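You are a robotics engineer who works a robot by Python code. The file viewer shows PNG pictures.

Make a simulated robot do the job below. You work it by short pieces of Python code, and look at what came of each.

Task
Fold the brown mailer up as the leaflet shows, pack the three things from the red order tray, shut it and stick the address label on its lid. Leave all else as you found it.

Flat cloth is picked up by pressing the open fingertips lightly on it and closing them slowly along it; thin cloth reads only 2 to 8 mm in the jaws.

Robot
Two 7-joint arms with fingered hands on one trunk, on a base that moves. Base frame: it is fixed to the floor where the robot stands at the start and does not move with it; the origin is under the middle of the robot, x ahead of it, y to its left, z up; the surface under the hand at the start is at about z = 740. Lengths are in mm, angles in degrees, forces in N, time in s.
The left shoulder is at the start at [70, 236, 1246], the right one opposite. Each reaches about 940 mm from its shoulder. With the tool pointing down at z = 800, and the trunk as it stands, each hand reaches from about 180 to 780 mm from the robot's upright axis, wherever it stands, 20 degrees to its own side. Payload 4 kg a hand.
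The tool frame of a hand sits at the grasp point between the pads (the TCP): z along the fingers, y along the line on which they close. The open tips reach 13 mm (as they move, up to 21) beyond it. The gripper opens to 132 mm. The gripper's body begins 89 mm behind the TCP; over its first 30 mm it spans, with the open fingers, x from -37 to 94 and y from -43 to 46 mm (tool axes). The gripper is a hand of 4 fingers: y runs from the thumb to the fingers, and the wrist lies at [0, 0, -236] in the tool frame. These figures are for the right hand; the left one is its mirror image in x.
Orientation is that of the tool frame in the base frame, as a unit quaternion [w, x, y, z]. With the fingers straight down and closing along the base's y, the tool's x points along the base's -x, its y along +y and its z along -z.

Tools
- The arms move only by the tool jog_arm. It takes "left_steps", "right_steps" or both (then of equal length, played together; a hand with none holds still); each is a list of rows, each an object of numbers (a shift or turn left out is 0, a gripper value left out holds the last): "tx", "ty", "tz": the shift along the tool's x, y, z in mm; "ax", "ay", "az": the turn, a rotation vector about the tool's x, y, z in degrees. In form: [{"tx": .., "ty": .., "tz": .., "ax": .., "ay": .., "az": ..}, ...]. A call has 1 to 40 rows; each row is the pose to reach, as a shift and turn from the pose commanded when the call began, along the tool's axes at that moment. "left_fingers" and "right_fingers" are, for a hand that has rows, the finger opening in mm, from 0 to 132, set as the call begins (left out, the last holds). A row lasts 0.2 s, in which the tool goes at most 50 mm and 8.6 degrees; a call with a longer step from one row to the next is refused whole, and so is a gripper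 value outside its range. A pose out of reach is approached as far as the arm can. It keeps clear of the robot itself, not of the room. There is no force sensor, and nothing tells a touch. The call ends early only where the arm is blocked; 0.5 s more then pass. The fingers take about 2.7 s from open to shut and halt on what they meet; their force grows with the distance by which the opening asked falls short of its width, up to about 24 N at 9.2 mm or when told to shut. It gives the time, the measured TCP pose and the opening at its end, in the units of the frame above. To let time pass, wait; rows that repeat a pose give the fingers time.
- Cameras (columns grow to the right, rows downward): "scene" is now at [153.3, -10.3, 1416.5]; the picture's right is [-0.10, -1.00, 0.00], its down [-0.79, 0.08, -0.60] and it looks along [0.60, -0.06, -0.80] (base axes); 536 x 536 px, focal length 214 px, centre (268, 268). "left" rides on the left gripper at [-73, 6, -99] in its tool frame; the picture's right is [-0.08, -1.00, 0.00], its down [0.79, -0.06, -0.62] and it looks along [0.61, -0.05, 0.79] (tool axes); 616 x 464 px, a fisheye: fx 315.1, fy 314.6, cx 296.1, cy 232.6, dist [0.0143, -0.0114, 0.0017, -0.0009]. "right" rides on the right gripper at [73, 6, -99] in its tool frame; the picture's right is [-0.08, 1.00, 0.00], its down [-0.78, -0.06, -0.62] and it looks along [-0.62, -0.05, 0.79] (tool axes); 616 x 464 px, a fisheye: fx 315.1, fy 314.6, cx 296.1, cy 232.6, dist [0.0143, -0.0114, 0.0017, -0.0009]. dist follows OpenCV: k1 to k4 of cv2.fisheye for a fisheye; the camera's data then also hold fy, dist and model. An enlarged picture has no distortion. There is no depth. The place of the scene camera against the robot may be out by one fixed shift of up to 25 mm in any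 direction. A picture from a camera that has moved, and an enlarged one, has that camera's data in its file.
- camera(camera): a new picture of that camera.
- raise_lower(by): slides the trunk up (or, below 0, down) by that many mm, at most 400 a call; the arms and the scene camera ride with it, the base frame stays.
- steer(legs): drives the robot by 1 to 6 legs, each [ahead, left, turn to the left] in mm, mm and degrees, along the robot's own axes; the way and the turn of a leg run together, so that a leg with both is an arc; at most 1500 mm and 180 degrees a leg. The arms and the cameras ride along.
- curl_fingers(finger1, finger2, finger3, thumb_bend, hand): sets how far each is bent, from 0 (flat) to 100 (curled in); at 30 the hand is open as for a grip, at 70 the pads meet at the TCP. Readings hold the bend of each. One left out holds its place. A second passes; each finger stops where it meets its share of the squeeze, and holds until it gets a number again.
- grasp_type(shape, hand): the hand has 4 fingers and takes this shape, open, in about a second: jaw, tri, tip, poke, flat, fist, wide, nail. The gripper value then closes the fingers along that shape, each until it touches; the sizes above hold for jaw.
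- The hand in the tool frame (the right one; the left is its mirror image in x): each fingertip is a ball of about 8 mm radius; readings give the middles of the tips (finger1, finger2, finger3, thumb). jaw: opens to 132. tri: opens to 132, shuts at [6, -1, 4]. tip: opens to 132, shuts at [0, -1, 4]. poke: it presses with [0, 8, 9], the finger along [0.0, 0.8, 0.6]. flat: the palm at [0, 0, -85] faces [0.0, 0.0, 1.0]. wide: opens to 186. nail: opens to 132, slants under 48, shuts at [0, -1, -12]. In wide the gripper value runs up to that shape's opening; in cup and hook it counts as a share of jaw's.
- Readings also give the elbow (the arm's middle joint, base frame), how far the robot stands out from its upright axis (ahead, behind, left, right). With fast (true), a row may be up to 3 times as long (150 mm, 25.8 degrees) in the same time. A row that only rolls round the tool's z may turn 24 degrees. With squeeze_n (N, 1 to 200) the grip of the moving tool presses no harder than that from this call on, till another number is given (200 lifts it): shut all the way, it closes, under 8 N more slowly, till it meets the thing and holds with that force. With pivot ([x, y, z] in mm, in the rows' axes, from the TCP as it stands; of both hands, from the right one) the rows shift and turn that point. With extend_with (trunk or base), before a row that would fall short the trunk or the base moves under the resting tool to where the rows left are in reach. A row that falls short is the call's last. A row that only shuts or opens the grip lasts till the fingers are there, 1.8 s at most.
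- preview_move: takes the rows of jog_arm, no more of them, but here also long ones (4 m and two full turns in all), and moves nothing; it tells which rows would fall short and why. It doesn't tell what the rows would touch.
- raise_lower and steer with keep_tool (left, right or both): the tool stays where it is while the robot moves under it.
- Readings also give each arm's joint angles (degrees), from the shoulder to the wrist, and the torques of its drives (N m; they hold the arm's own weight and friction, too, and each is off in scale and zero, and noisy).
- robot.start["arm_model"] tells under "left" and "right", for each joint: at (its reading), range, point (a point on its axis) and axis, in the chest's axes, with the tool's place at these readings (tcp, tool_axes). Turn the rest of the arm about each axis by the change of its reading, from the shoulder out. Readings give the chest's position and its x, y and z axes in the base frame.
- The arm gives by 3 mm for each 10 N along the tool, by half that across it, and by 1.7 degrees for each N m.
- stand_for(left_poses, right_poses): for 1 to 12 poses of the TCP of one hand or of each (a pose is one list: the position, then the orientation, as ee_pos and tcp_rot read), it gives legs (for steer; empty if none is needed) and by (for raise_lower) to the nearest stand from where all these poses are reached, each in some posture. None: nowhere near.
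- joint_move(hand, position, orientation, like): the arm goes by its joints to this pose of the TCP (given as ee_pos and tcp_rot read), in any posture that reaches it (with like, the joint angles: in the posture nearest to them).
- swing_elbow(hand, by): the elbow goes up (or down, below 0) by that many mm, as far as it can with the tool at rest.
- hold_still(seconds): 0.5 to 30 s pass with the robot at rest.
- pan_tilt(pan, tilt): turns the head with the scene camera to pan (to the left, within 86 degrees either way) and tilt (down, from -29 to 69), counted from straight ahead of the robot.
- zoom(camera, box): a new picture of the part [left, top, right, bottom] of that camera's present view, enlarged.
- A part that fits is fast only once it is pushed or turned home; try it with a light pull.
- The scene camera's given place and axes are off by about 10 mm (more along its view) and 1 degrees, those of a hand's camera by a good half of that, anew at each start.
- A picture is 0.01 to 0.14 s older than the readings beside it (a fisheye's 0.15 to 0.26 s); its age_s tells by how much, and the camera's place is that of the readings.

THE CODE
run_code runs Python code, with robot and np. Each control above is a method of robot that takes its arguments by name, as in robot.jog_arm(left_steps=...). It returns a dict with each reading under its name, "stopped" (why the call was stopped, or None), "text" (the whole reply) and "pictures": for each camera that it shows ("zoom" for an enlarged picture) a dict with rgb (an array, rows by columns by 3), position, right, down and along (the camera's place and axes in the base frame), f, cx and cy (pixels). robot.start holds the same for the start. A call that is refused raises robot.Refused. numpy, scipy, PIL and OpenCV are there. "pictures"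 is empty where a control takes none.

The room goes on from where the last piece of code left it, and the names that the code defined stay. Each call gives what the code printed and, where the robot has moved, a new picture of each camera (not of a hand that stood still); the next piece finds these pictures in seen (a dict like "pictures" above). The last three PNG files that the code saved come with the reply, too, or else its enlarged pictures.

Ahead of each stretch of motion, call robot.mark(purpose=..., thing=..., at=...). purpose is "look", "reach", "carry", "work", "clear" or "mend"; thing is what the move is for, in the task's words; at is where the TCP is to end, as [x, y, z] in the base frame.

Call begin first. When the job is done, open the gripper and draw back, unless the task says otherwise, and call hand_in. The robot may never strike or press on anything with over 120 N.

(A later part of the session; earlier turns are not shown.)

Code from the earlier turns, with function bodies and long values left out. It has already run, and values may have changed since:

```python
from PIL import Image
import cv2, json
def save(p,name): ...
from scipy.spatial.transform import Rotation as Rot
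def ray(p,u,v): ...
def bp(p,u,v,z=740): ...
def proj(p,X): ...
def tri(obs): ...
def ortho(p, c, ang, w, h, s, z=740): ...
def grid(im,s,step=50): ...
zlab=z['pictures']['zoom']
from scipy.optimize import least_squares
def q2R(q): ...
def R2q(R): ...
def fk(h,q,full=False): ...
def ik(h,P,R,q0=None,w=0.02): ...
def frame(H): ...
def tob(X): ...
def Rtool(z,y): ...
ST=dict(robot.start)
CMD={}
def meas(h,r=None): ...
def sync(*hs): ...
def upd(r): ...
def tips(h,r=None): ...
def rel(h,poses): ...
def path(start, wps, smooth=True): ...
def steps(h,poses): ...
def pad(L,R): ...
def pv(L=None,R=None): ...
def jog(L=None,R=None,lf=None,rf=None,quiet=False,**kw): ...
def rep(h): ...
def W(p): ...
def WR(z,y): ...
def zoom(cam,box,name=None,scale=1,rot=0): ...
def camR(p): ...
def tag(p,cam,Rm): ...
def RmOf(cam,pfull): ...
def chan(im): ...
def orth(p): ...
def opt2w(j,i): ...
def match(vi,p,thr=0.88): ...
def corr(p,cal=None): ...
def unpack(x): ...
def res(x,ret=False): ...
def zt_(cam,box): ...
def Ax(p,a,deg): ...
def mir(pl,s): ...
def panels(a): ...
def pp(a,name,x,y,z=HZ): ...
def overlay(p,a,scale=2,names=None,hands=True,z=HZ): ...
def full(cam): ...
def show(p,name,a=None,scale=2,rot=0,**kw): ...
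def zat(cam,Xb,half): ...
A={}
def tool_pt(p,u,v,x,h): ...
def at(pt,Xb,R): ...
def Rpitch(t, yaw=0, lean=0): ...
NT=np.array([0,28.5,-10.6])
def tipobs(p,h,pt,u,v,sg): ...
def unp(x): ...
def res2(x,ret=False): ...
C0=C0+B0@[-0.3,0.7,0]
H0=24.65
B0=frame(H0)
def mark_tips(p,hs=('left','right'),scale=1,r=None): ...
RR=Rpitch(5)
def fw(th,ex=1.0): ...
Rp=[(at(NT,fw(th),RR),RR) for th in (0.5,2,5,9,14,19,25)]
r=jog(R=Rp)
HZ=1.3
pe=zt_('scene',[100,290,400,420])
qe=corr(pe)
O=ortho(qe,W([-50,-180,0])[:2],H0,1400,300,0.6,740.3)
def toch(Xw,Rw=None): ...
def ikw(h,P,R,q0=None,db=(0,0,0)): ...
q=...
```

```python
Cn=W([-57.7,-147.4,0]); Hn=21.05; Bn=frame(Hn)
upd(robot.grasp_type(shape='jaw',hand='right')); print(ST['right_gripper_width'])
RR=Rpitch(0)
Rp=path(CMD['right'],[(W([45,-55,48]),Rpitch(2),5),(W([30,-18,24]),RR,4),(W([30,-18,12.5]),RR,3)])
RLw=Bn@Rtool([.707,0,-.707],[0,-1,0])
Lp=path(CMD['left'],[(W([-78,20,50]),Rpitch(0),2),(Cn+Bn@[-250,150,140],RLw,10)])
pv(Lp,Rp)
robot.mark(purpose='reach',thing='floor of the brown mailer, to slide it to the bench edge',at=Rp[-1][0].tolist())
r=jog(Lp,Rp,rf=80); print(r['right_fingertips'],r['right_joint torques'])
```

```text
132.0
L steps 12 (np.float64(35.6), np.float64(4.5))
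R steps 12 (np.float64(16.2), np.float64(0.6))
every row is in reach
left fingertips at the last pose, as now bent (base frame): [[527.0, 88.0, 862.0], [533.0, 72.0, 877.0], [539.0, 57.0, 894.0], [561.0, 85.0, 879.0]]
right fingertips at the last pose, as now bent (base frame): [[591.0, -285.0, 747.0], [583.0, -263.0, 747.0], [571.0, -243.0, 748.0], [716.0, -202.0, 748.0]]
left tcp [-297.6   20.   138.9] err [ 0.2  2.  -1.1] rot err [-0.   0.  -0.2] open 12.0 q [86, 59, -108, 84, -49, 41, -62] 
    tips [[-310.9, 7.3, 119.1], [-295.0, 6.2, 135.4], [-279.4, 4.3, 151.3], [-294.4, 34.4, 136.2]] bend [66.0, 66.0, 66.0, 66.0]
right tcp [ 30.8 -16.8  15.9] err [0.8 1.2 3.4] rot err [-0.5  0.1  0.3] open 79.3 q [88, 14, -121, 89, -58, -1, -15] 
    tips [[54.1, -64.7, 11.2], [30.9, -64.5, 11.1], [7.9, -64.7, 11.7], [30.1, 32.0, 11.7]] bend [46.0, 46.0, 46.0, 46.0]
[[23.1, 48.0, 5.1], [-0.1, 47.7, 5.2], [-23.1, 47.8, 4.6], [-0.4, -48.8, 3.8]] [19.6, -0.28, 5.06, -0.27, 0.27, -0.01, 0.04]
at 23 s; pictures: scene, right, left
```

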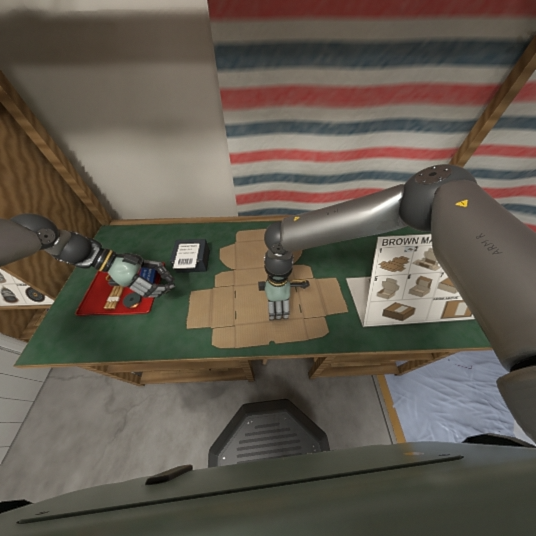

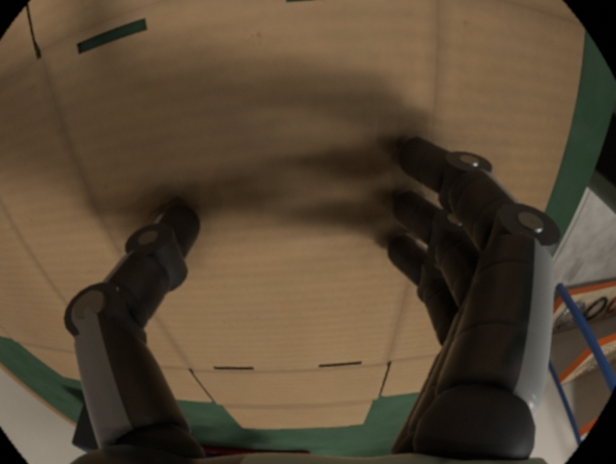

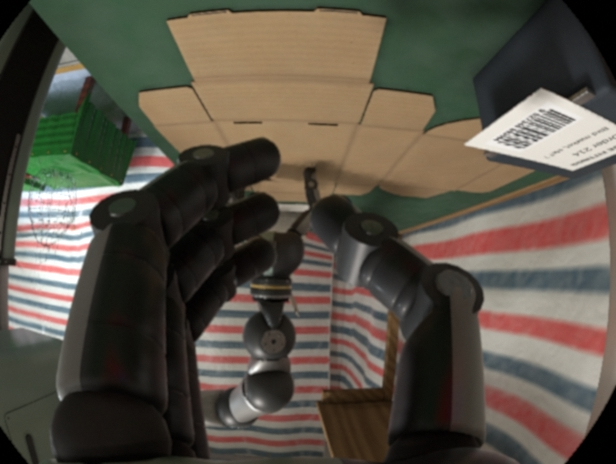

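```python
labL=zt_('left',[450,60,616,200]); labS=zt_('scene',[165,230,220,285]); show(labL,'b.png',scale=1.5)
P0=CMD['right'][0]; Pn=Cn+Bn@[30,-18,14]
RRn=Bn@Rtool([0,0,-1],[0,-1,0])
a=tob(P0); b=tob(Pn); Rp=[]
n=12
for i in range(1,n+1):
    t=i/n; t=t*t*(3-2*t)
    Rp.append((W([a[0]+(b[0]-a[0])*t**2.5,a[1]+(b[1]-a[1])*t,14]),Rpitch(0,yaw=-3.6*t)))
pv(R=Rp)
robot.mark(purpose='carry',thing='brown mailer blank to the bench edge',at=Pn.tolist())
r=jog(R=Rp)
C_old,B_old,H_old=C0.copy(),B0.copy(),H0
C0,B0,H0=Cn.copy(),Bn.copy(),Hn
rep('right')
show(zt_('scene',[150,240,370,420]),'a.png',{}); show(full('left'),'c.png',{})
```

```text
R steps 12 (np.float64(20.0), np.float64(0.4))
every row is in reach
right fingertips at the last pose, as now bent (base frame): [[452.0, -280.0, 749.0], [444.0, -258.0, 749.0], [436.0, -237.0, 749.0], [535.0, -224.0, 750.0]]
right tcp [ -27.8 -166.6   15.1] err [1.1 0.6 1.1] rot err [-0.2  0.   0.1] open 79.6 q [84, 8, -118, 110, -64, -15, 14] 
    tips [[-7.3, -216.8, 10.3], [-30.7, -214.2, 10.0], [-52.8, -211.7, 9.5], [-25.3, -116.8, 12.4]] bend [45.0, 46.0, 46.0, 46.0]
right tcp [ 31.1 -17.3  15.1] err [1.1 0.7 1.1] rot err [-0.2  0.   0.1] open 79.6 q [84, 8, -118, 110, -64, -15, 14] 
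    tips [[54.6, -66.1, 10.3], [31.1, -65.0, 10.0], [8.9, -63.9, 9.5], [30.4, 32.6, 12.4]] bend [45.0, 46.0, 46.0, 46.0]
at 26 s; pictures: scene, right, b.png, a.png, c.png
```

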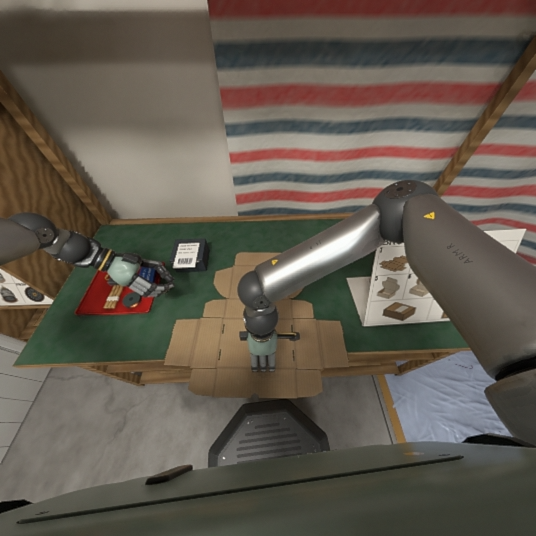

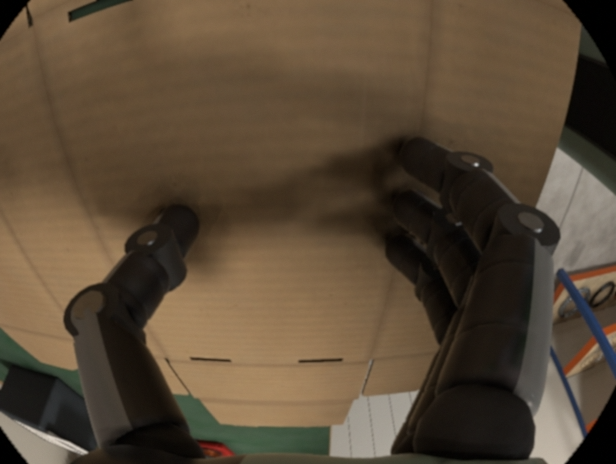

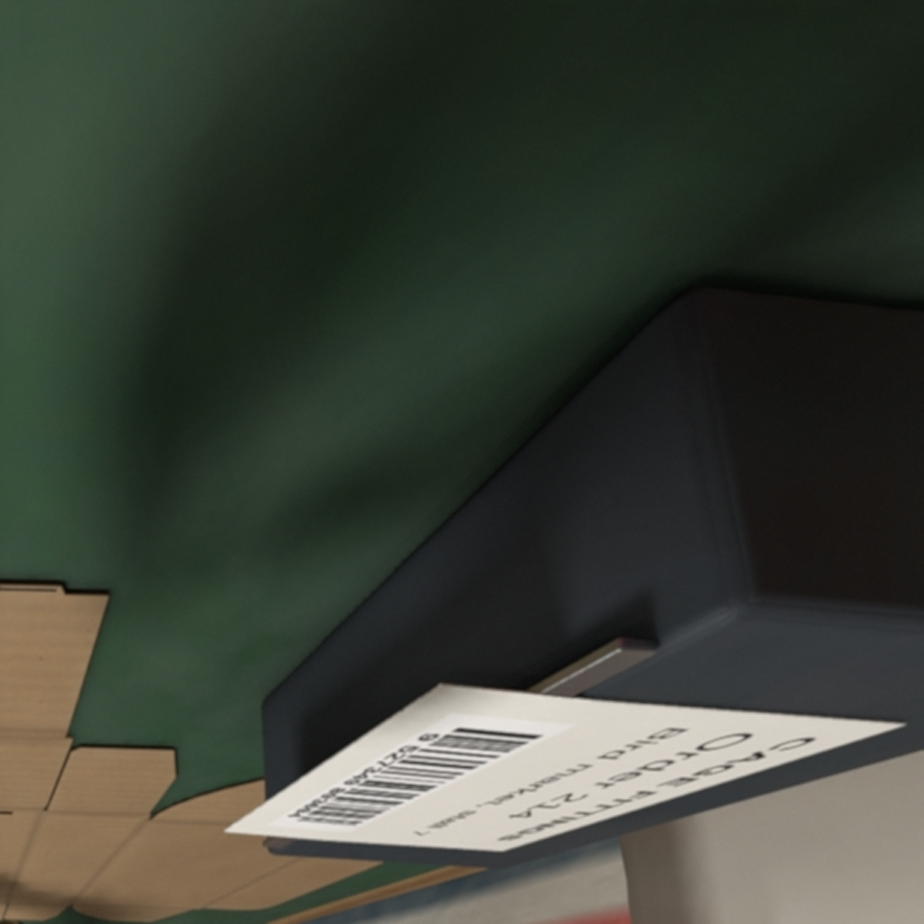

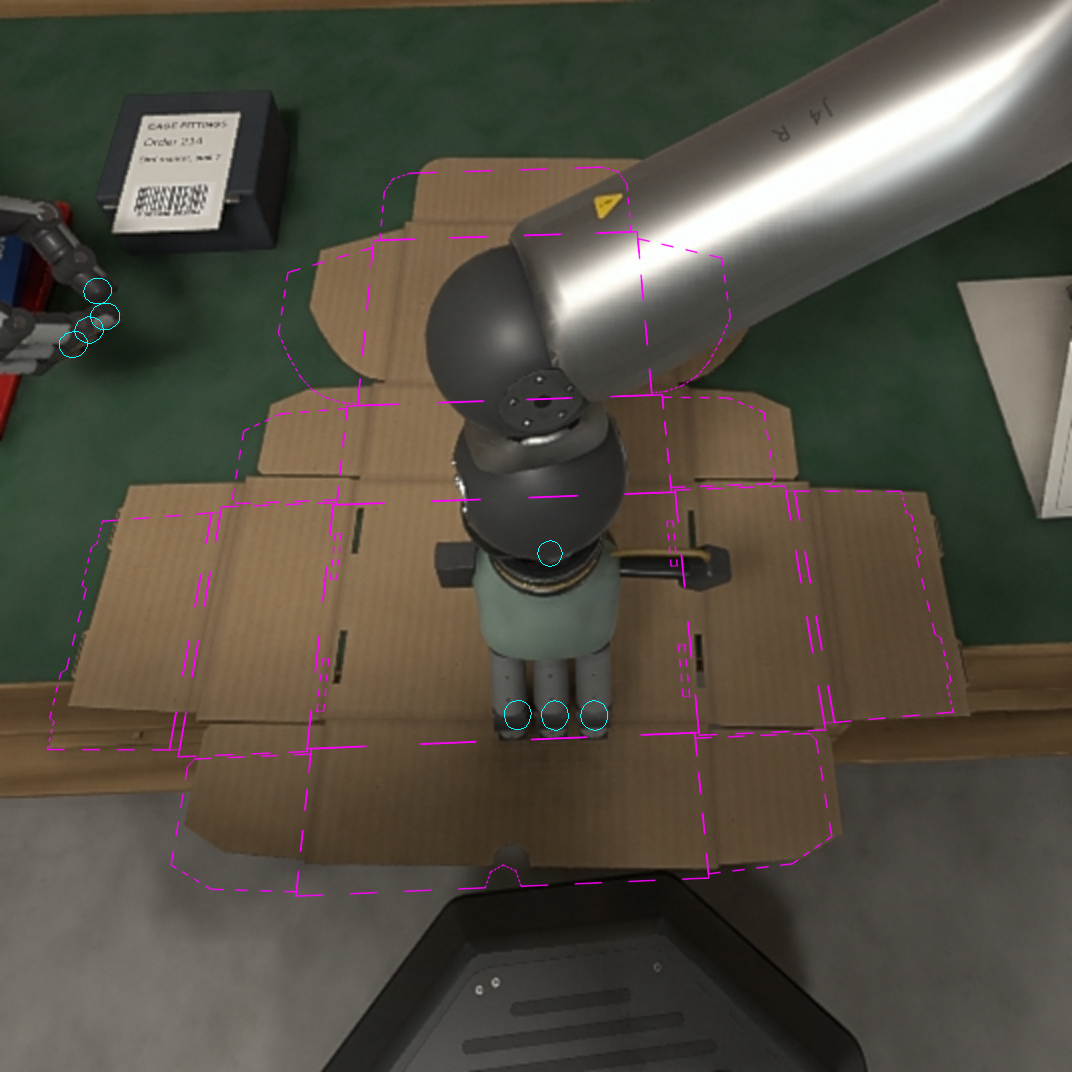

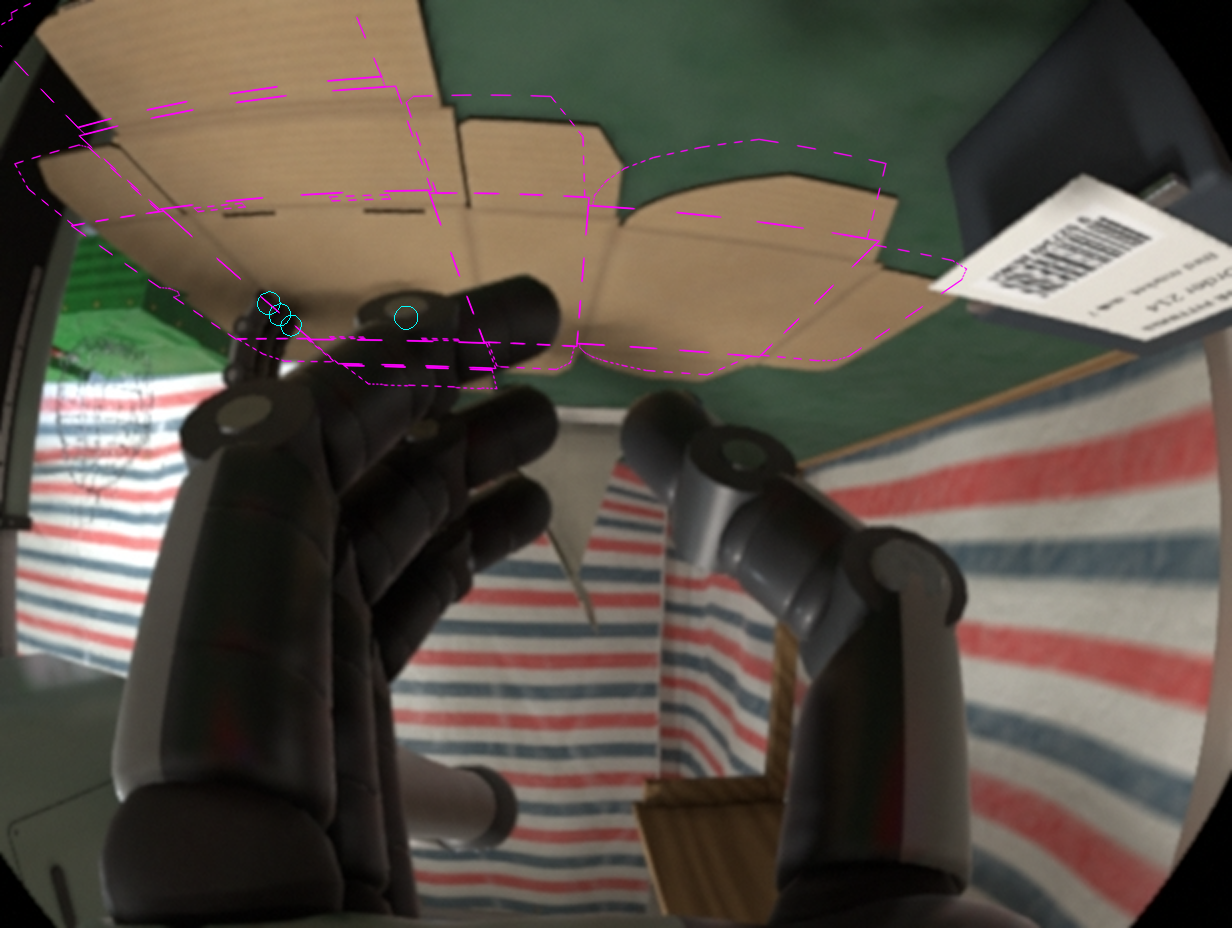

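```python
def fit(a0,free,ob,prior=None,verbose=True):
    # ob: (picture,scale,panel,x,y,u,v[,z])
    def f(x,ret=False):
        a=dict(a0); a.update(zip(free,x)); P=panels(a); out=[]
        for o in ob:
            p,s,nm,px,py,u,v=o[:7]; z=o[7] if len(o)>7 else HZ
            X=W((P[nm][0]@np.array([px,py,z,1.]))[:3]); q=corr(p)
            e=(proj(q,X)[0]-[(u+.5)/s-.5,(v+.5)/s-.5])*np.linalg.norm(X-q['position'])/p['f']; out.append(e)
        if ret: return out
        pr=[(a[k]-a0.get(k,0))/(prior or {}).get(k,300) for k in free]
        return np.r_[np.concatenate(out),pr]
    s=least_squares(f,[a0.get(k,0)+0.01 for k in free],loss='soft_l1',f_scale=1.5)
    a=dict(a0); a.update({k:round(float(v),1) for k,v in zip(free,s.x)})
    if verbose: print({k:a[k] for k in free},'res',[round(float(np.linalg.norm(e)),1) for e in f(s.x,True)])
    return a
ps=zt_('scene',[150,240,370,420]); pl=full('left')
ob_=[(ps,2,'IL',-272,-70.5,70,706),(ps,2,'IL',-272,70.5,130,486),(ps,2,'IR',272,-70.5,969,714),(ps,2,'IR',272,70.5,925,493),(ps,2,'floor',-111.5,-40.2,341,657),(ps,2,'floor',-111.5,40.2,357,531),(ps,2,'floor',111.5,-40.2,699,660),
(ps,2,'F',-114.5,-150.5,303,862),(ps,2,'F',0,-140,511,847),(ps,2,'wL',-172.5,271,320,250),(ps,2,'lid',-107,300,406,224),
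(pl,2,'floor',-111.5,-40.2,249,213),(pl,2,'floor',-111.5,40.2,394,211),(pl,2,'SL',-193,77.5,454,107),(pl,2,'wL',-172.5,271,898,199),(pl,2,'wL',-172.5,215,790,174),(pl,2,'eBL',-186.5,134,599,126),(pl,2,'eFL',-186.5,-133,37,160)]
A=fit({},['u','v','w','yaw','pitch','F','B','SL','SR'],ob_,prior=dict(w=2,SL=1,SR=1,B=2))
show(ps,'a.png',A); show(pl,'b.png',A); show(full('right'),'c.png',A)
```

```text
{'u': 10.8, 'v': 10.1, 'w': 0.6, 'yaw': -2.8, 'pitch': -0.2, 'F': -0.6, 'B': 0.3, 'SL': -0.0, 'SR': 1.4} res [0.7, 1.1, 1.0, 1.1, 1.2, 0.7, 1.7, 1.4, 2.7, 1.6, 0.3, 1.0, 0.7, 1.0, 0.5, 2.0, 0.9, 3.2]
at 26 s; pictures: a.png, b.png, c.png
```

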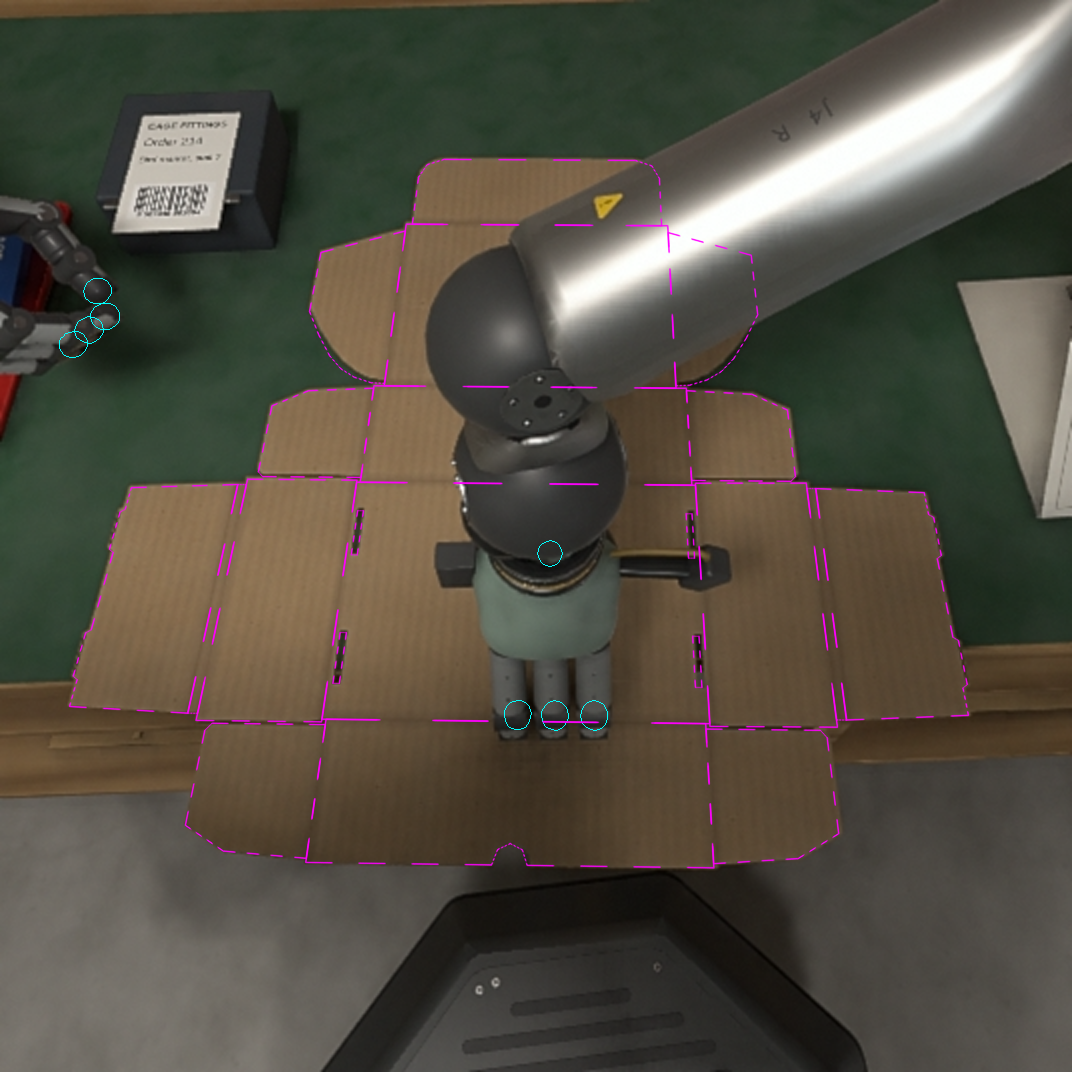

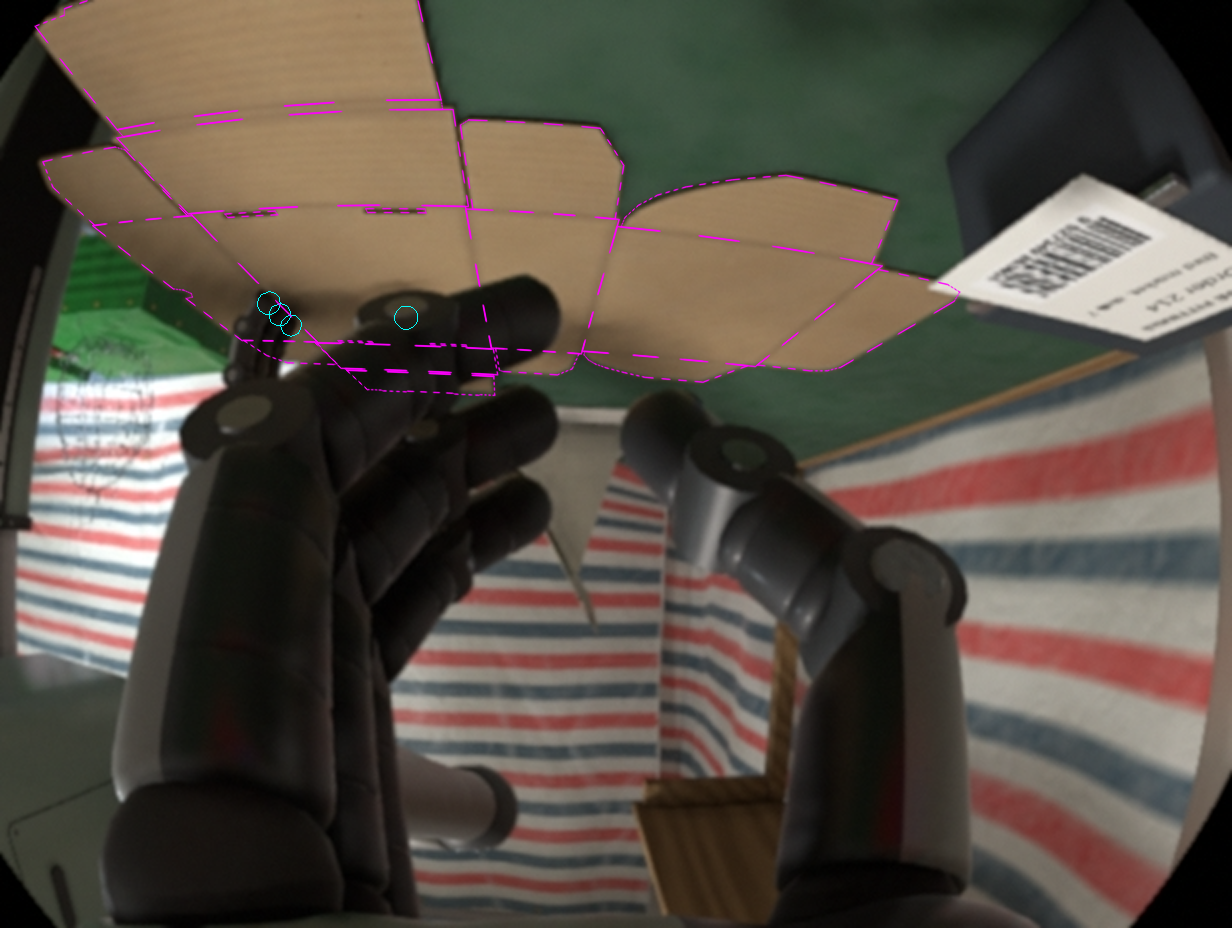

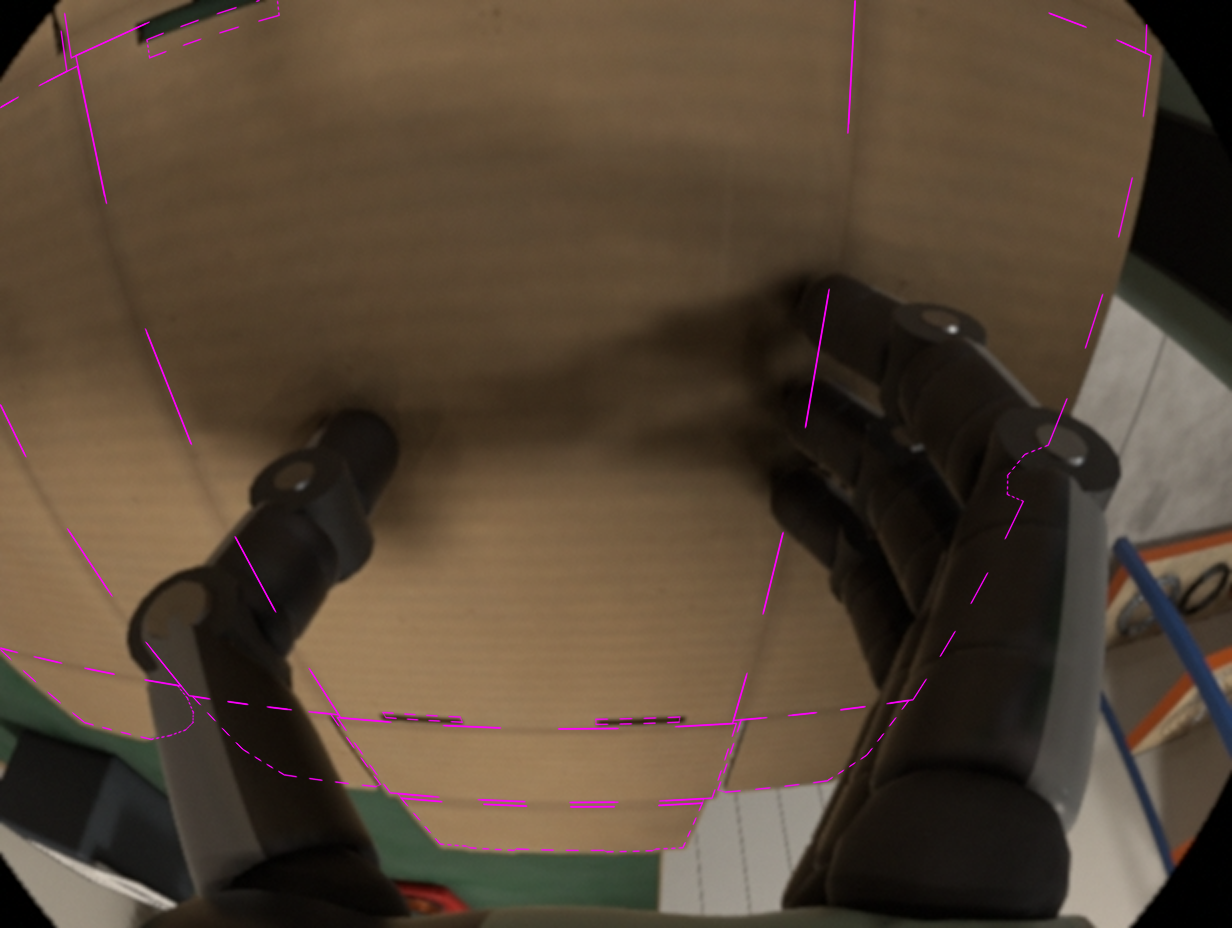

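```python
def rot_about(pose,pb,axis,deg):
    Rm=Rot.from_rotvec(B0@np.array(axis,float)*np.radians(deg)).as_matrix(); c=W(pb); return (c+Rm@(pose[0]-c),Rm@pose[1])
Rflat=(CMD['right'][0]-[0,0,0.8],CMD['right'][1])
FUL=[0,-36,0]
Rp=[rot_about(Rflat,FUL,[1,0,0],t) for t in (1,3,6,10,14,18,21,23,24)]
pv(R=Rp)
robot.mark(purpose='work',thing='tip the brown mailer blank over the bench edge to free its back wall',at=Rp[-1][0].tolist())
r=jog(R=Rp)
def tilted(A,t):
    a=dict(A); y=A['v']+36; a['v']=-36+y*np.cos(np.radians(t)); a['w']=y*np.sin(np.radians(t)); a['pitch']=t; return a
At=tilted(A,24)
ps=zt_('scene',[150,220,370,420]); pl=full('left'); show(ps,'a.png',At); show(pl,'b.png',At)
```

```text
R steps 9 (np.float64(1.6), np.float64(4.0))
every row is in reach
right fingertips at the last pose, as now bent (base frame): [[451.0, -280.0, 735.0], [444.0, -259.0, 735.0], [436.0, -237.0, 735.0], [526.0, -227.0, 777.0]]
right tcp [ 29.4 -26.4  19.9] err [-0.6 -1.5  0.5] rot err [-0.2  0.2  0.2] open 81.4 q [85, -9, -128, 119, -77, -39, 47] 
    tips [[52.8, -69.0, -4.4], [29.3, -68.0, -4.1], [6.1, -68.6, -5.0], [29.5, 21.4, 37.1]] bend [45.0, 46.0, 46.0, 46.0]
at 28 s; pictures: scene, right, a.png, b.png
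```

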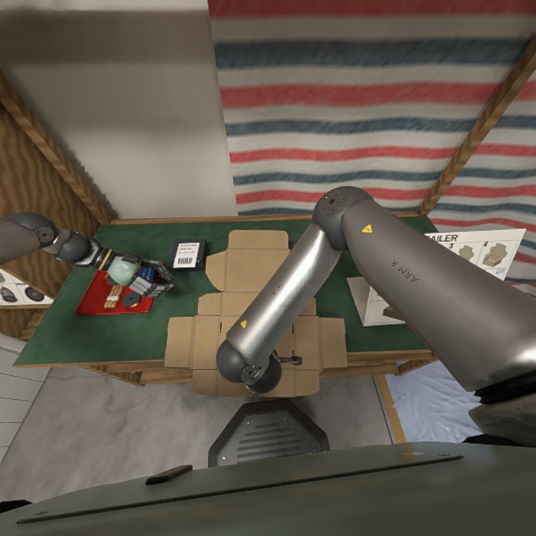

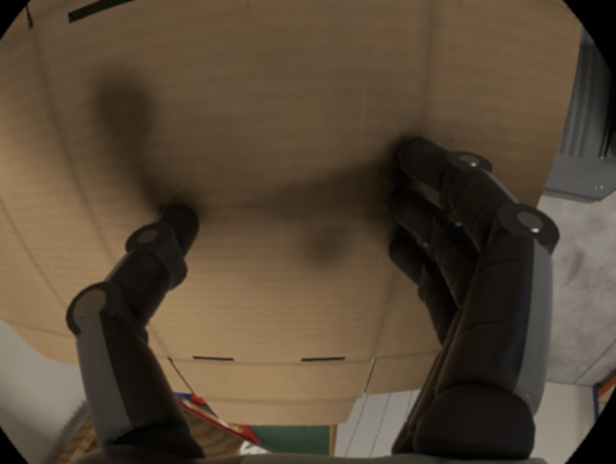

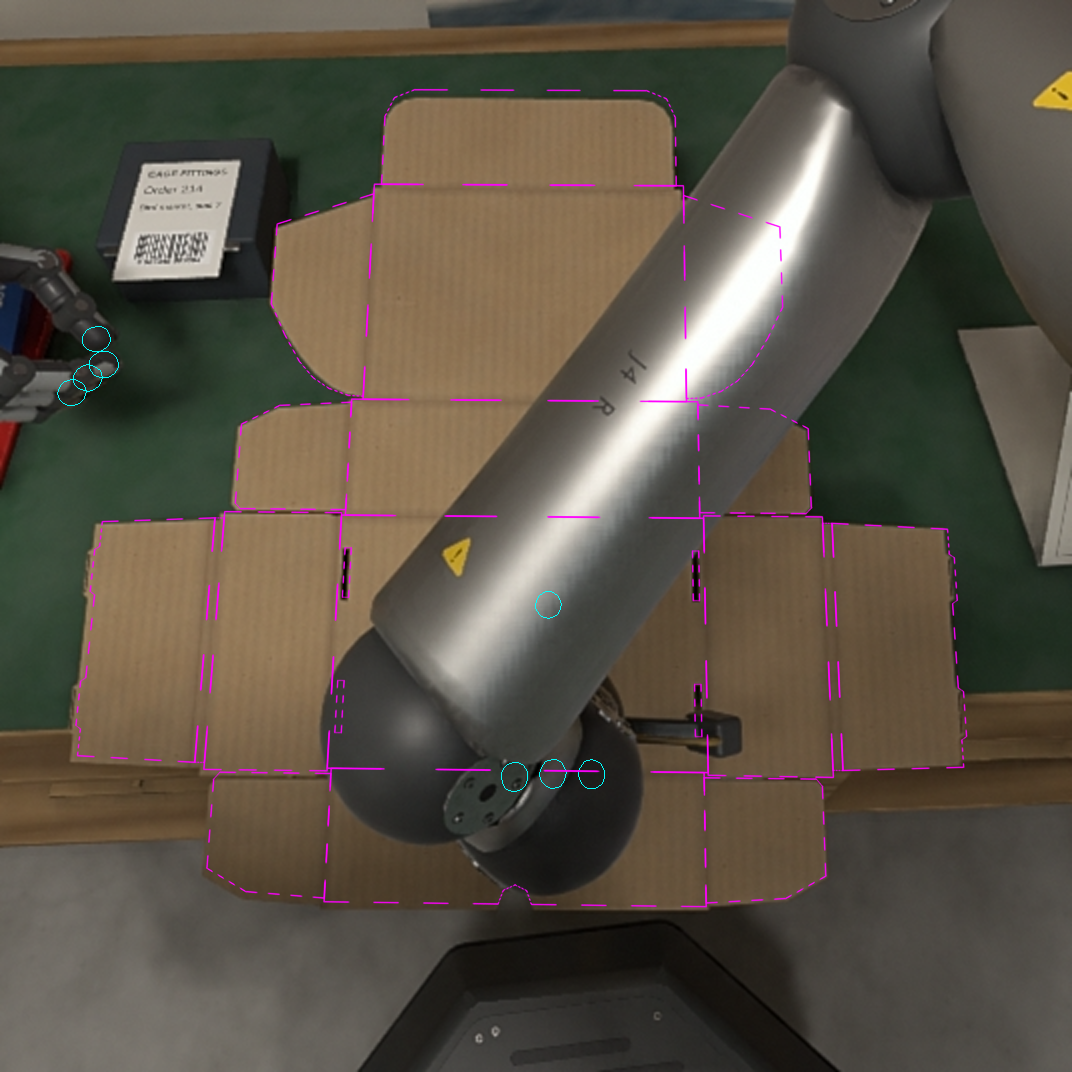

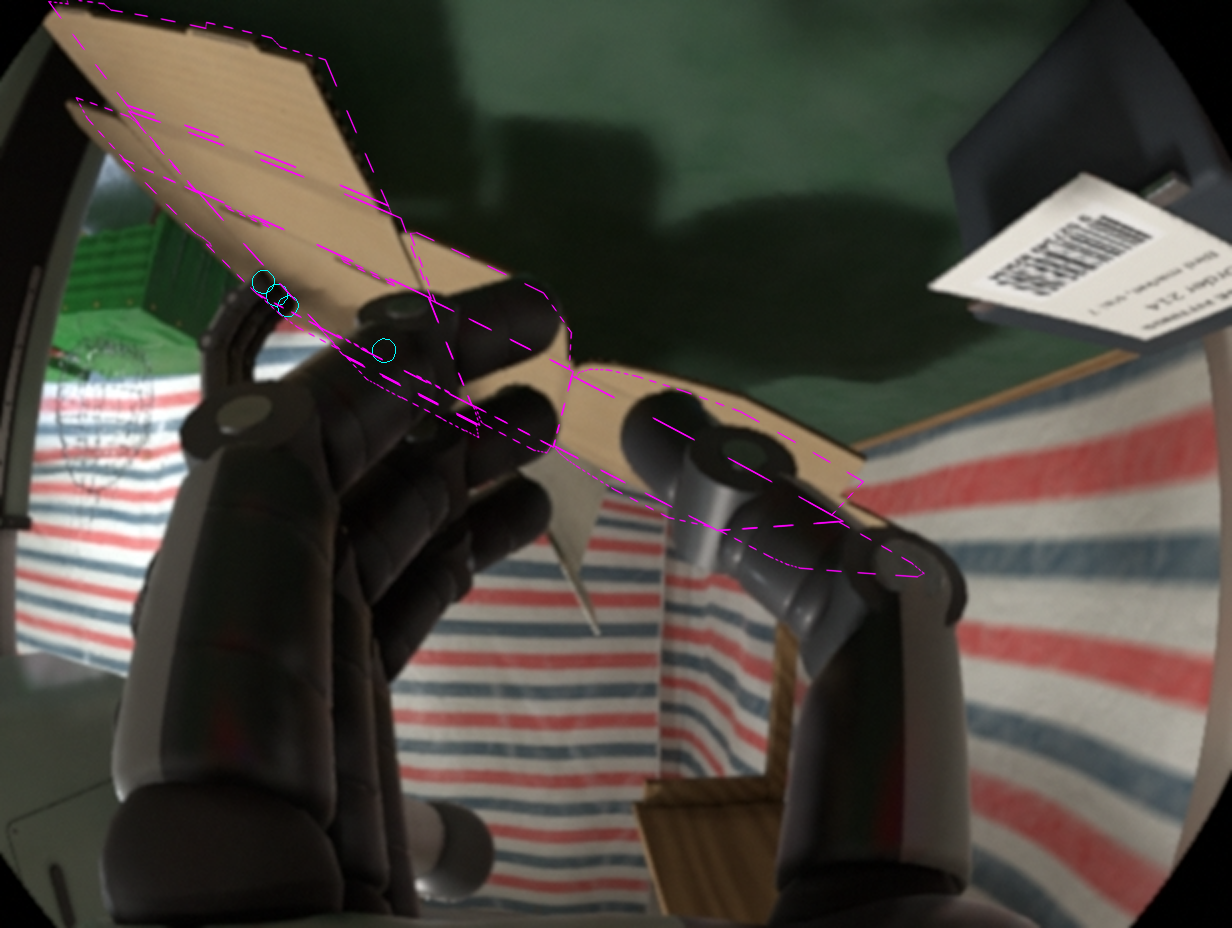

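```python
def hand_spheres(h,g=12):
    t=np.clip((g-12)/120,-0.1,1.4); L=lambda a,b:np.array(a,float)*(1-t)+np.array(b,float)*t
    S=[]
    def chain(x,pts,rs,nm):
        for i in range(len(pts)-1):
            for s in np.linspace(0,1,5)[:-1]:
                p=pts[i]*(1-s)+pts[i+1]*s; S.append((x,p[0],p[1],rs[i]*(1-s)+rs[i+1]*s,nm+('tip' if i==0 and s==0 else str(i))))
    for x,nm in ((23,'f1'),(0,'f2'),(-23,'f3')): chain(x,[L((14,5),(74,5)),L((29,-13),(67,-19)),L((40,-44),(54,-51)),np.array((36,-90.))],[8,9.5,10.5,11],nm)
    chain(0,[L((-15,3.5),(-76,4)),L((-29,-14),(-75,-18)),L((-44,-46),(-60,-49)),np.array((-34,-88.))],[9,10.5,12,13],'th')
    for x in (-22,0,22):
        for y in (-28,0,28):
            for z in (-102,-122): S.append((x,y,z,17,'palm'))
    for z in (-150,-175): S.append((0,0,z,42,'neck'))
    for z in (-200,-240,-280): S.append((0,0,z,52,'wrist'))
    for p in ((78,6,-103,17),(65,6,-125,11),(50,6,-142,11)): S.append(p+('cam',))
    for z in (-110,-132): S.append((-48,0,z,15,'sidebox'))
    a=np.array([s[:4] for s in S],float); nm=[s[4] for s in S]
    if h=='left': a[:,0]*=-1
    return a,nm
def poly_d(pl,xy):
    c=np.array(pl,np.float32).reshape(-1,1,2); return np.array([max(0,-cv2.pointPolygonTest(c,(float(x),float(y)),True)) for x,y in xy])
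def oldb(p): return tob(C_old+B_old@np.array(p,float))
def clear(h,pose,a,g=12,thr=8,skip=()):
    S,nm=hand_spheres(h,g); X=tob(pose[0]+S[:,:3]@pose[1].T); out={}
    for k,(T,pl) in panels(a).items():
        if k.startswith('slot') or k in skip: continue
        l=(X-T[:3,3])@T[:3,:3]; d=np.hypot(poly_d(pl,l[:,:2]),np.maximum(0,abs(l[:,2]-HZ)-HZ))-S[:,3]; i=d.argmin()
        if d[i]<thr: out[k]=(nm[i],round(float(d[i])),'in' if l[i,2]>HZ else 'out')
    d=np.hypot(np.maximum(0,-36-X[:,1]),np.maximum(0,X[:,2]))-S[:,3]; i=d.argmin()
    if d[i]<thr+8: out['table']=(nm[i],round(float(d[i])))
    Xo=(pose[0]+S[:,:3]@pose[1].T-C_old)@B_old
    for k,(lo,hi) in {'dispenser':((-340,125,0),(-212,290,90)),'tray':((-655,0,0),(-395,240,48)),'leaflet':((303,-130,0),(750,75,275))}.items():
        d=np.linalg.norm(np.maximum(0,np.maximum(np.array(lo)-Xo,Xo-np.array(hi))),axis=1)-S[:,3]; i=d.argmin()
        if d[i]<thr+12: out[k]=(nm[i],round(float(d[i])))
    return out
# label and dispenser, from two views
for nm,o in {'FL':[(labL,441/1.5,683/1.5),(zlabT:=tag(zlab,'scene',camR(zlab)),231,380)],'FR':[(labL,224/1.5,831/1.5),(zlabT,409,311)],'BL':[(labL,907/1.5,723/1.5),(zlabT,145,190)],'BR':[(labL,503/1.5,851/1.5),(zlabT,313,131)]}.items():
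    X,e=tri([(corr(p),u,v) for p,u,v in o]); print(nm,tob(X).round(1),((X-C_old)@B_old).round(),e)
F3=np.array([23,14,5.])
def Lback(a,x,clr,p,lead,k,y=195):
    T=panels(a)['B'][0]; ex,ey,n=T[:3,0],T[:3,1],T[:3,2]; X=(T@np.array([x,y,-8-clr,1]))[:3]
    z=ex*np.cos(np.radians(p))+np.array([0,0,-1])*np.sin(np.radians(p))+n*np.tan(np.radians(k))
    yy=-(ey*np.cos(np.radians(lead))+n*np.sin(np.radians(lead))); R=WR(z,yy); return at(F3,X,R),R
At=tilted(A,24); At['B']=-2; At['lid']=-1
def st(t,B): a=tilted(A,t); a['B']=B; a['lid']=0; return a
plan=[(At,-215,22,14,22,0),(At,-85,10,10,22,0),(st(12,20),-85,0,9,20,0),(st(0,42),-85,0,10,14,4),(st(0,65),-85,0,14,0,10),(st(0,90),-85,0,20,-10,10),(st(0,112),-85,0,20,-20,10)]
q=None
for a,*w in plan:
    ps_=Lback(a,*w); o=ikw('left',*ps_,q); q=o[0]; print(a['pitch'],a['B'],tob(ps_[0]).round(),q.round(),o[1:3],o[3],clear('left',ps_,a))
print('R',clear('right',Rflat,st(0,95),80,30),tob(np.array(ST['right_elbow'])))
```

```text
FL [-279.1  263.    71.3] [-320.  133.   71.] [0.7, 0.7]
FR [-203.   261.8   73. ] [-244.  127.   73.] [0.6, 0.6]
BL [-280.7  376.7   73.7] [-314.  246.   74.] [1.3, 1.3]
BR [-204.4  376.5   74.2] [-238.  241.   74.] [1.3, 1.3]
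24 -2 [-200.  234.   61.] [  57.   21. -106.   10.   -0.   96.  -82.] (np.float64(3.4), np.float64(1.5)) [-311.  -43.  317.] {'table': ('cam', 9), 'dispenser': ('palm', -17), 'tray': ('cam', 1)}
24 -2 [-70. 223.  71.] [  59.   26. -106.   41.    9.   75.  -73.] (np.float64(0.0), np.float64(0.0)) [-341.  -49.  331.] {'lid': ('th1', 5, 'out'), 'wL': ('th2', -7, 'out'), 'table': ('cam', 13), 'dispenser': ('wrist', -23)}
12 20 [-69. 220.  79.] [  60.   28. -100.   44.  -10.   74.  -96.] (np.float64(0.0), np.float64(0.0)) [-348.  -49.  336.] {'lid': ('th1', 0, 'out'), 'wL': ('th2', -11, 'out'), 'dispenser': ('wrist', -18)}
0 42 [-68. 212.  73.] [  58.   24. -103.   38.    1.   80.  -93.] (np.float64(0.0), np.float64(0.0)) [-331.  -48.  324.] {'lid': ('f3tip', 0, 'out'), 'wL': ('palm', -3, 'in'), 'dispenser': ('wrist', -28), 'tray': ('wrist', 8)}
0 65 [-66. 176. 109.] [  66.   32. -108.   55.   -9.   76. -109.] (np.float64(0.0), np.float64(0.0)) [-375.  -47.  369.] {'lid': ('f3tip', 0, 'out'), 'wL': ('f31', 0, 'out'), 'dispenser': ('cam', -3)}
0 90 [-66. 124. 131.] [  73.   43. -106.   79.  -26.   57. -133.] (np.float64(0.0), np.float64(0.0)) [-430.  -71.  416.] {'lid': ('f31', 0, 'out'), 'wL': ('f31', 0, 'out')}
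0 112 [-66.  76. 131.] [  73.   51. -105.   93.  -28.   47. -146.] (np.float64(0.0), np.float64(0.0)) [-461. -102.  424.] {'lid': ('f3tip', 0, 'out'), 'wL': ('f31', 0, 'out')}
R {'floor': ('f1tip', -2, 'in'), 'F': ('f3tip', -2, 'in'), 'tuck': ('wrist', 24, 'in'), 'table': ('thtip', 0)} [172.30732407  49.21751554 455.8       ]
at 28 s; pictures: none, as the robot has not moved
```

```python
def Lback(a,x,clr,p,lead,k,y=178,yaw=0):
    T=panels(a)['B'][0]; ex,ey,n=T[:3,0],T[:3,1],T[:3,2]; X=(T@np.array([x,y,-8-clr,1]))[:3]
    z=ex*np.cos(np.radians(p))+np.array([0,0,-1])*np.sin(np.radians(p))+n*np.tan(np.radians(k))+np.array([0,1,0])*np.tan(np.radians(yaw))
    yy=-(ey*np.cos(np.radians(lead))+n*np.sin(np.radians(lead))); R=WR(z,yy); return at(F3,X,R),R
At=tilted(A,30); At['B']=-2; At['lid']=-1
plan=[(At,-215,16,10,10,0,178,8),(At,-150,14,8,10,0,178,6),(At,-90,10,6,8,0,178,5),(st(15,24),-90,0,6,6,0,178,5),(st(0,50),-90,0,8,2,4,178,5),(st(0,70),-90,0,14,-6,10,178,3),(st(0,90),-90,0,20,-10,12,178,0),(st(0,112),-90,0,20,-15,12,178,0)]
q=None
for a,*w in plan:
    ps_=Lback(a,*w); o=ikw('left',*ps_,q); q=o[0]; print(a['pitch'],a['B'],tob(ps_[0]).round(),q.round(),o[1:3],o[3],clear('left',ps_,a))
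Rp=[rot_about(Rflat,FUL,[1,0,0],t) for t in (26,28,30)]
pre=Lback(*plan[0]); 
Lp=path(CMD['left'],[(pre[0]+B0@[-15,-3,12],pre[1],8),(*pre,1),(*Lback(*plan[1]),3),(*Lback(*plan[2]),4)])
for i,p in enumerate(Lp): print(i,tob(p[0]).round(),clear('left',p,At))
pv(Lp,Rp)
```

```text
30 -2 [-205.  206.   80.] [ 57.  41. -96.  46. -12.  78. -87.] (np.float64(0.0), np.float64(0.0)) [-416.  -93.  347.] {'dispenser': ('palm', 8), 'tray': ('cam', 1)}
30 -2 [-139.  202.   81.] [ 56.  38. -91.  51. -20.  72. -93.] (np.float64(0.0), np.float64(0.0)) [-402.  -87.  338.] {'table': ('cam', 14), 'dispenser': ('cam', 1), 'tray': ('wrist', 10)}
30 -2 [-78. 197.  83.] [ 53.  35. -86.  55. -24.  66. -93.] (np.float64(0.0), np.float64(0.0)) [-387.  -85.  323.] {'eBL': ('f32', 2, 'out'), 'wL': ('f31', 6, 'out'), 'table': ('cam', 11), 'dispenser': ('cam', 10), 'tray': ('wrist', 13)}
15 24 [-78. 197.  84.] [ 53.  36. -88.  56. -18.  66. -97.] (np.float64(0.0), np.float64(0.0)) [-390.  -85.  326.] {'B': ('f31', 2, 'out'), 'lid': ('f31', -2, 'out'), 'eBL': ('f32', -5, 'out'), 'wL': ('f31', -4, 'out'), 'dispenser': ('cam', 0), 'tray': ('wrist', 13)}
0 50 [-77. 190.  71.] [ 55.  33. -95.  51.  -9.  72. -99.] (np.float64(0.0), np.float64(0.0)) [-375.  -76.  323.] {'B': ('f31', 3, 'out'), 'lid': ('f31', -2, 'out'), 'eBL': ('f32', -2, 'out'), 'wL': ('f31', -5, 'out'), 'table': ('cam', 11), 'dispenser': ('cam', -5), 'tray': ('wrist', -3)}
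0 70 [-73. 161.  97.] [  64.   36. -104.   61.  -15.   70. -113.] (np.float64(0.0), np.float64(0.0)) [-395.  -63.  366.] {'B': ('f31', 8, 'out'), 'lid': ('f30', -2, 'out'), 'eBL': ('f32', 7, 'out'), 'wL': ('f31', -3, 'out'), 'dispenser': ('cam', 0)}
0 90 [-70. 124. 114.] [  74.   40. -111.   75.  -23.   61. -134.] (np.float64(0.0), np.float64(0.0)) [-417.  -60.  414.] {'lid': ('f3tip', 0, 'out'), 'wL': ('f30', 1, 'out')}
0 112 [-69.  81. 117.] [  76.   47. -113.   89.  -23.   51. -151.] (np.float64(0.0), np.float64(0.0)) [-449.  -86.  431.] {'lid': ('f3tip', 0, 'out'), 'wL': ('f30', 2, 'out')}
0 [-247.  157.  138.] {}
1 [-244.  163.  135.] {}
2 [-241.  170.  130.] {}
3 [-238.  177.  124.] {}
4 [-234.  183.  117.] {}
5 [-230.  190.  109.] {'tray': ('cam', 10)}
6 [-225.  196.  100.] {'tray': ('cam', -3)}
7 [-220.  203.   92.] {'tray': ('cam', 0)}
8 [-205.  206.   80.] {'dispenser': ('palm', 8), 'tray': ('cam', 1)}
9 [-184.  206.   80.] {'table': ('cam', 16), 'dispenser': ('cam', -3), 'tray': ('cam', 12)}
10 [-160.  204.   80.] {'table': ('cam', 15), 'dispenser': ('cam', -1), 'tray': ('wrist', 10)}
11 [-139.  202.   81.] {'table': ('cam', 14), 'dispenser': ('cam', 1), 'tray': ('wrist', 10)}
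12 [-121.  201.   81.] {'table': ('cam', 13), 'dispenser': ('cam', 3), 'tray': ('wrist', 13)}
13 [-105.  200.   82.] {'eBL': ('f32', 7, 'out'), 'table': ('cam', 12), 'dispenser': ('cam', 5), 'tray': ('wrist', 12)}
14 [-90. 198.  83.] {'eBL': ('f32', 4, 'out'), 'wL': ('f31', 8, 'out'), 'table': ('cam', 12), 'dispenser': ('cam', 8), 'tray': ('wrist', 13)}
15 [-78. 197.  83.] {'eBL': ('f32', 2, 'out'), 'wL': ('f31', 6, 'out'), 'table': ('cam', 11), 'dispenser': ('cam', 10), 'tray': ('wrist', 13)}
L steps 16 (np.float64(24.1), np.float64(6.3))
R steps 16 (np.float64(0.8), np.float64(2.0))
every row is in reach
left fingertips at the last pose, as now bent (base frame): [[653.0, -63.0, 797.0], [641.0, -70.0, 815.0], [630.0, -78.0, 834.0], [663.0, -61.0, 833.0]]
right fingertips at the last pose, as now bent (base frame): [[452.0, -280.0, 732.0], [444.0, -258.0, 732.0], [436.0, -237.0, 732.0], [523.0, -228.0, 782.0]]
at 28 s; pictures: scene
```

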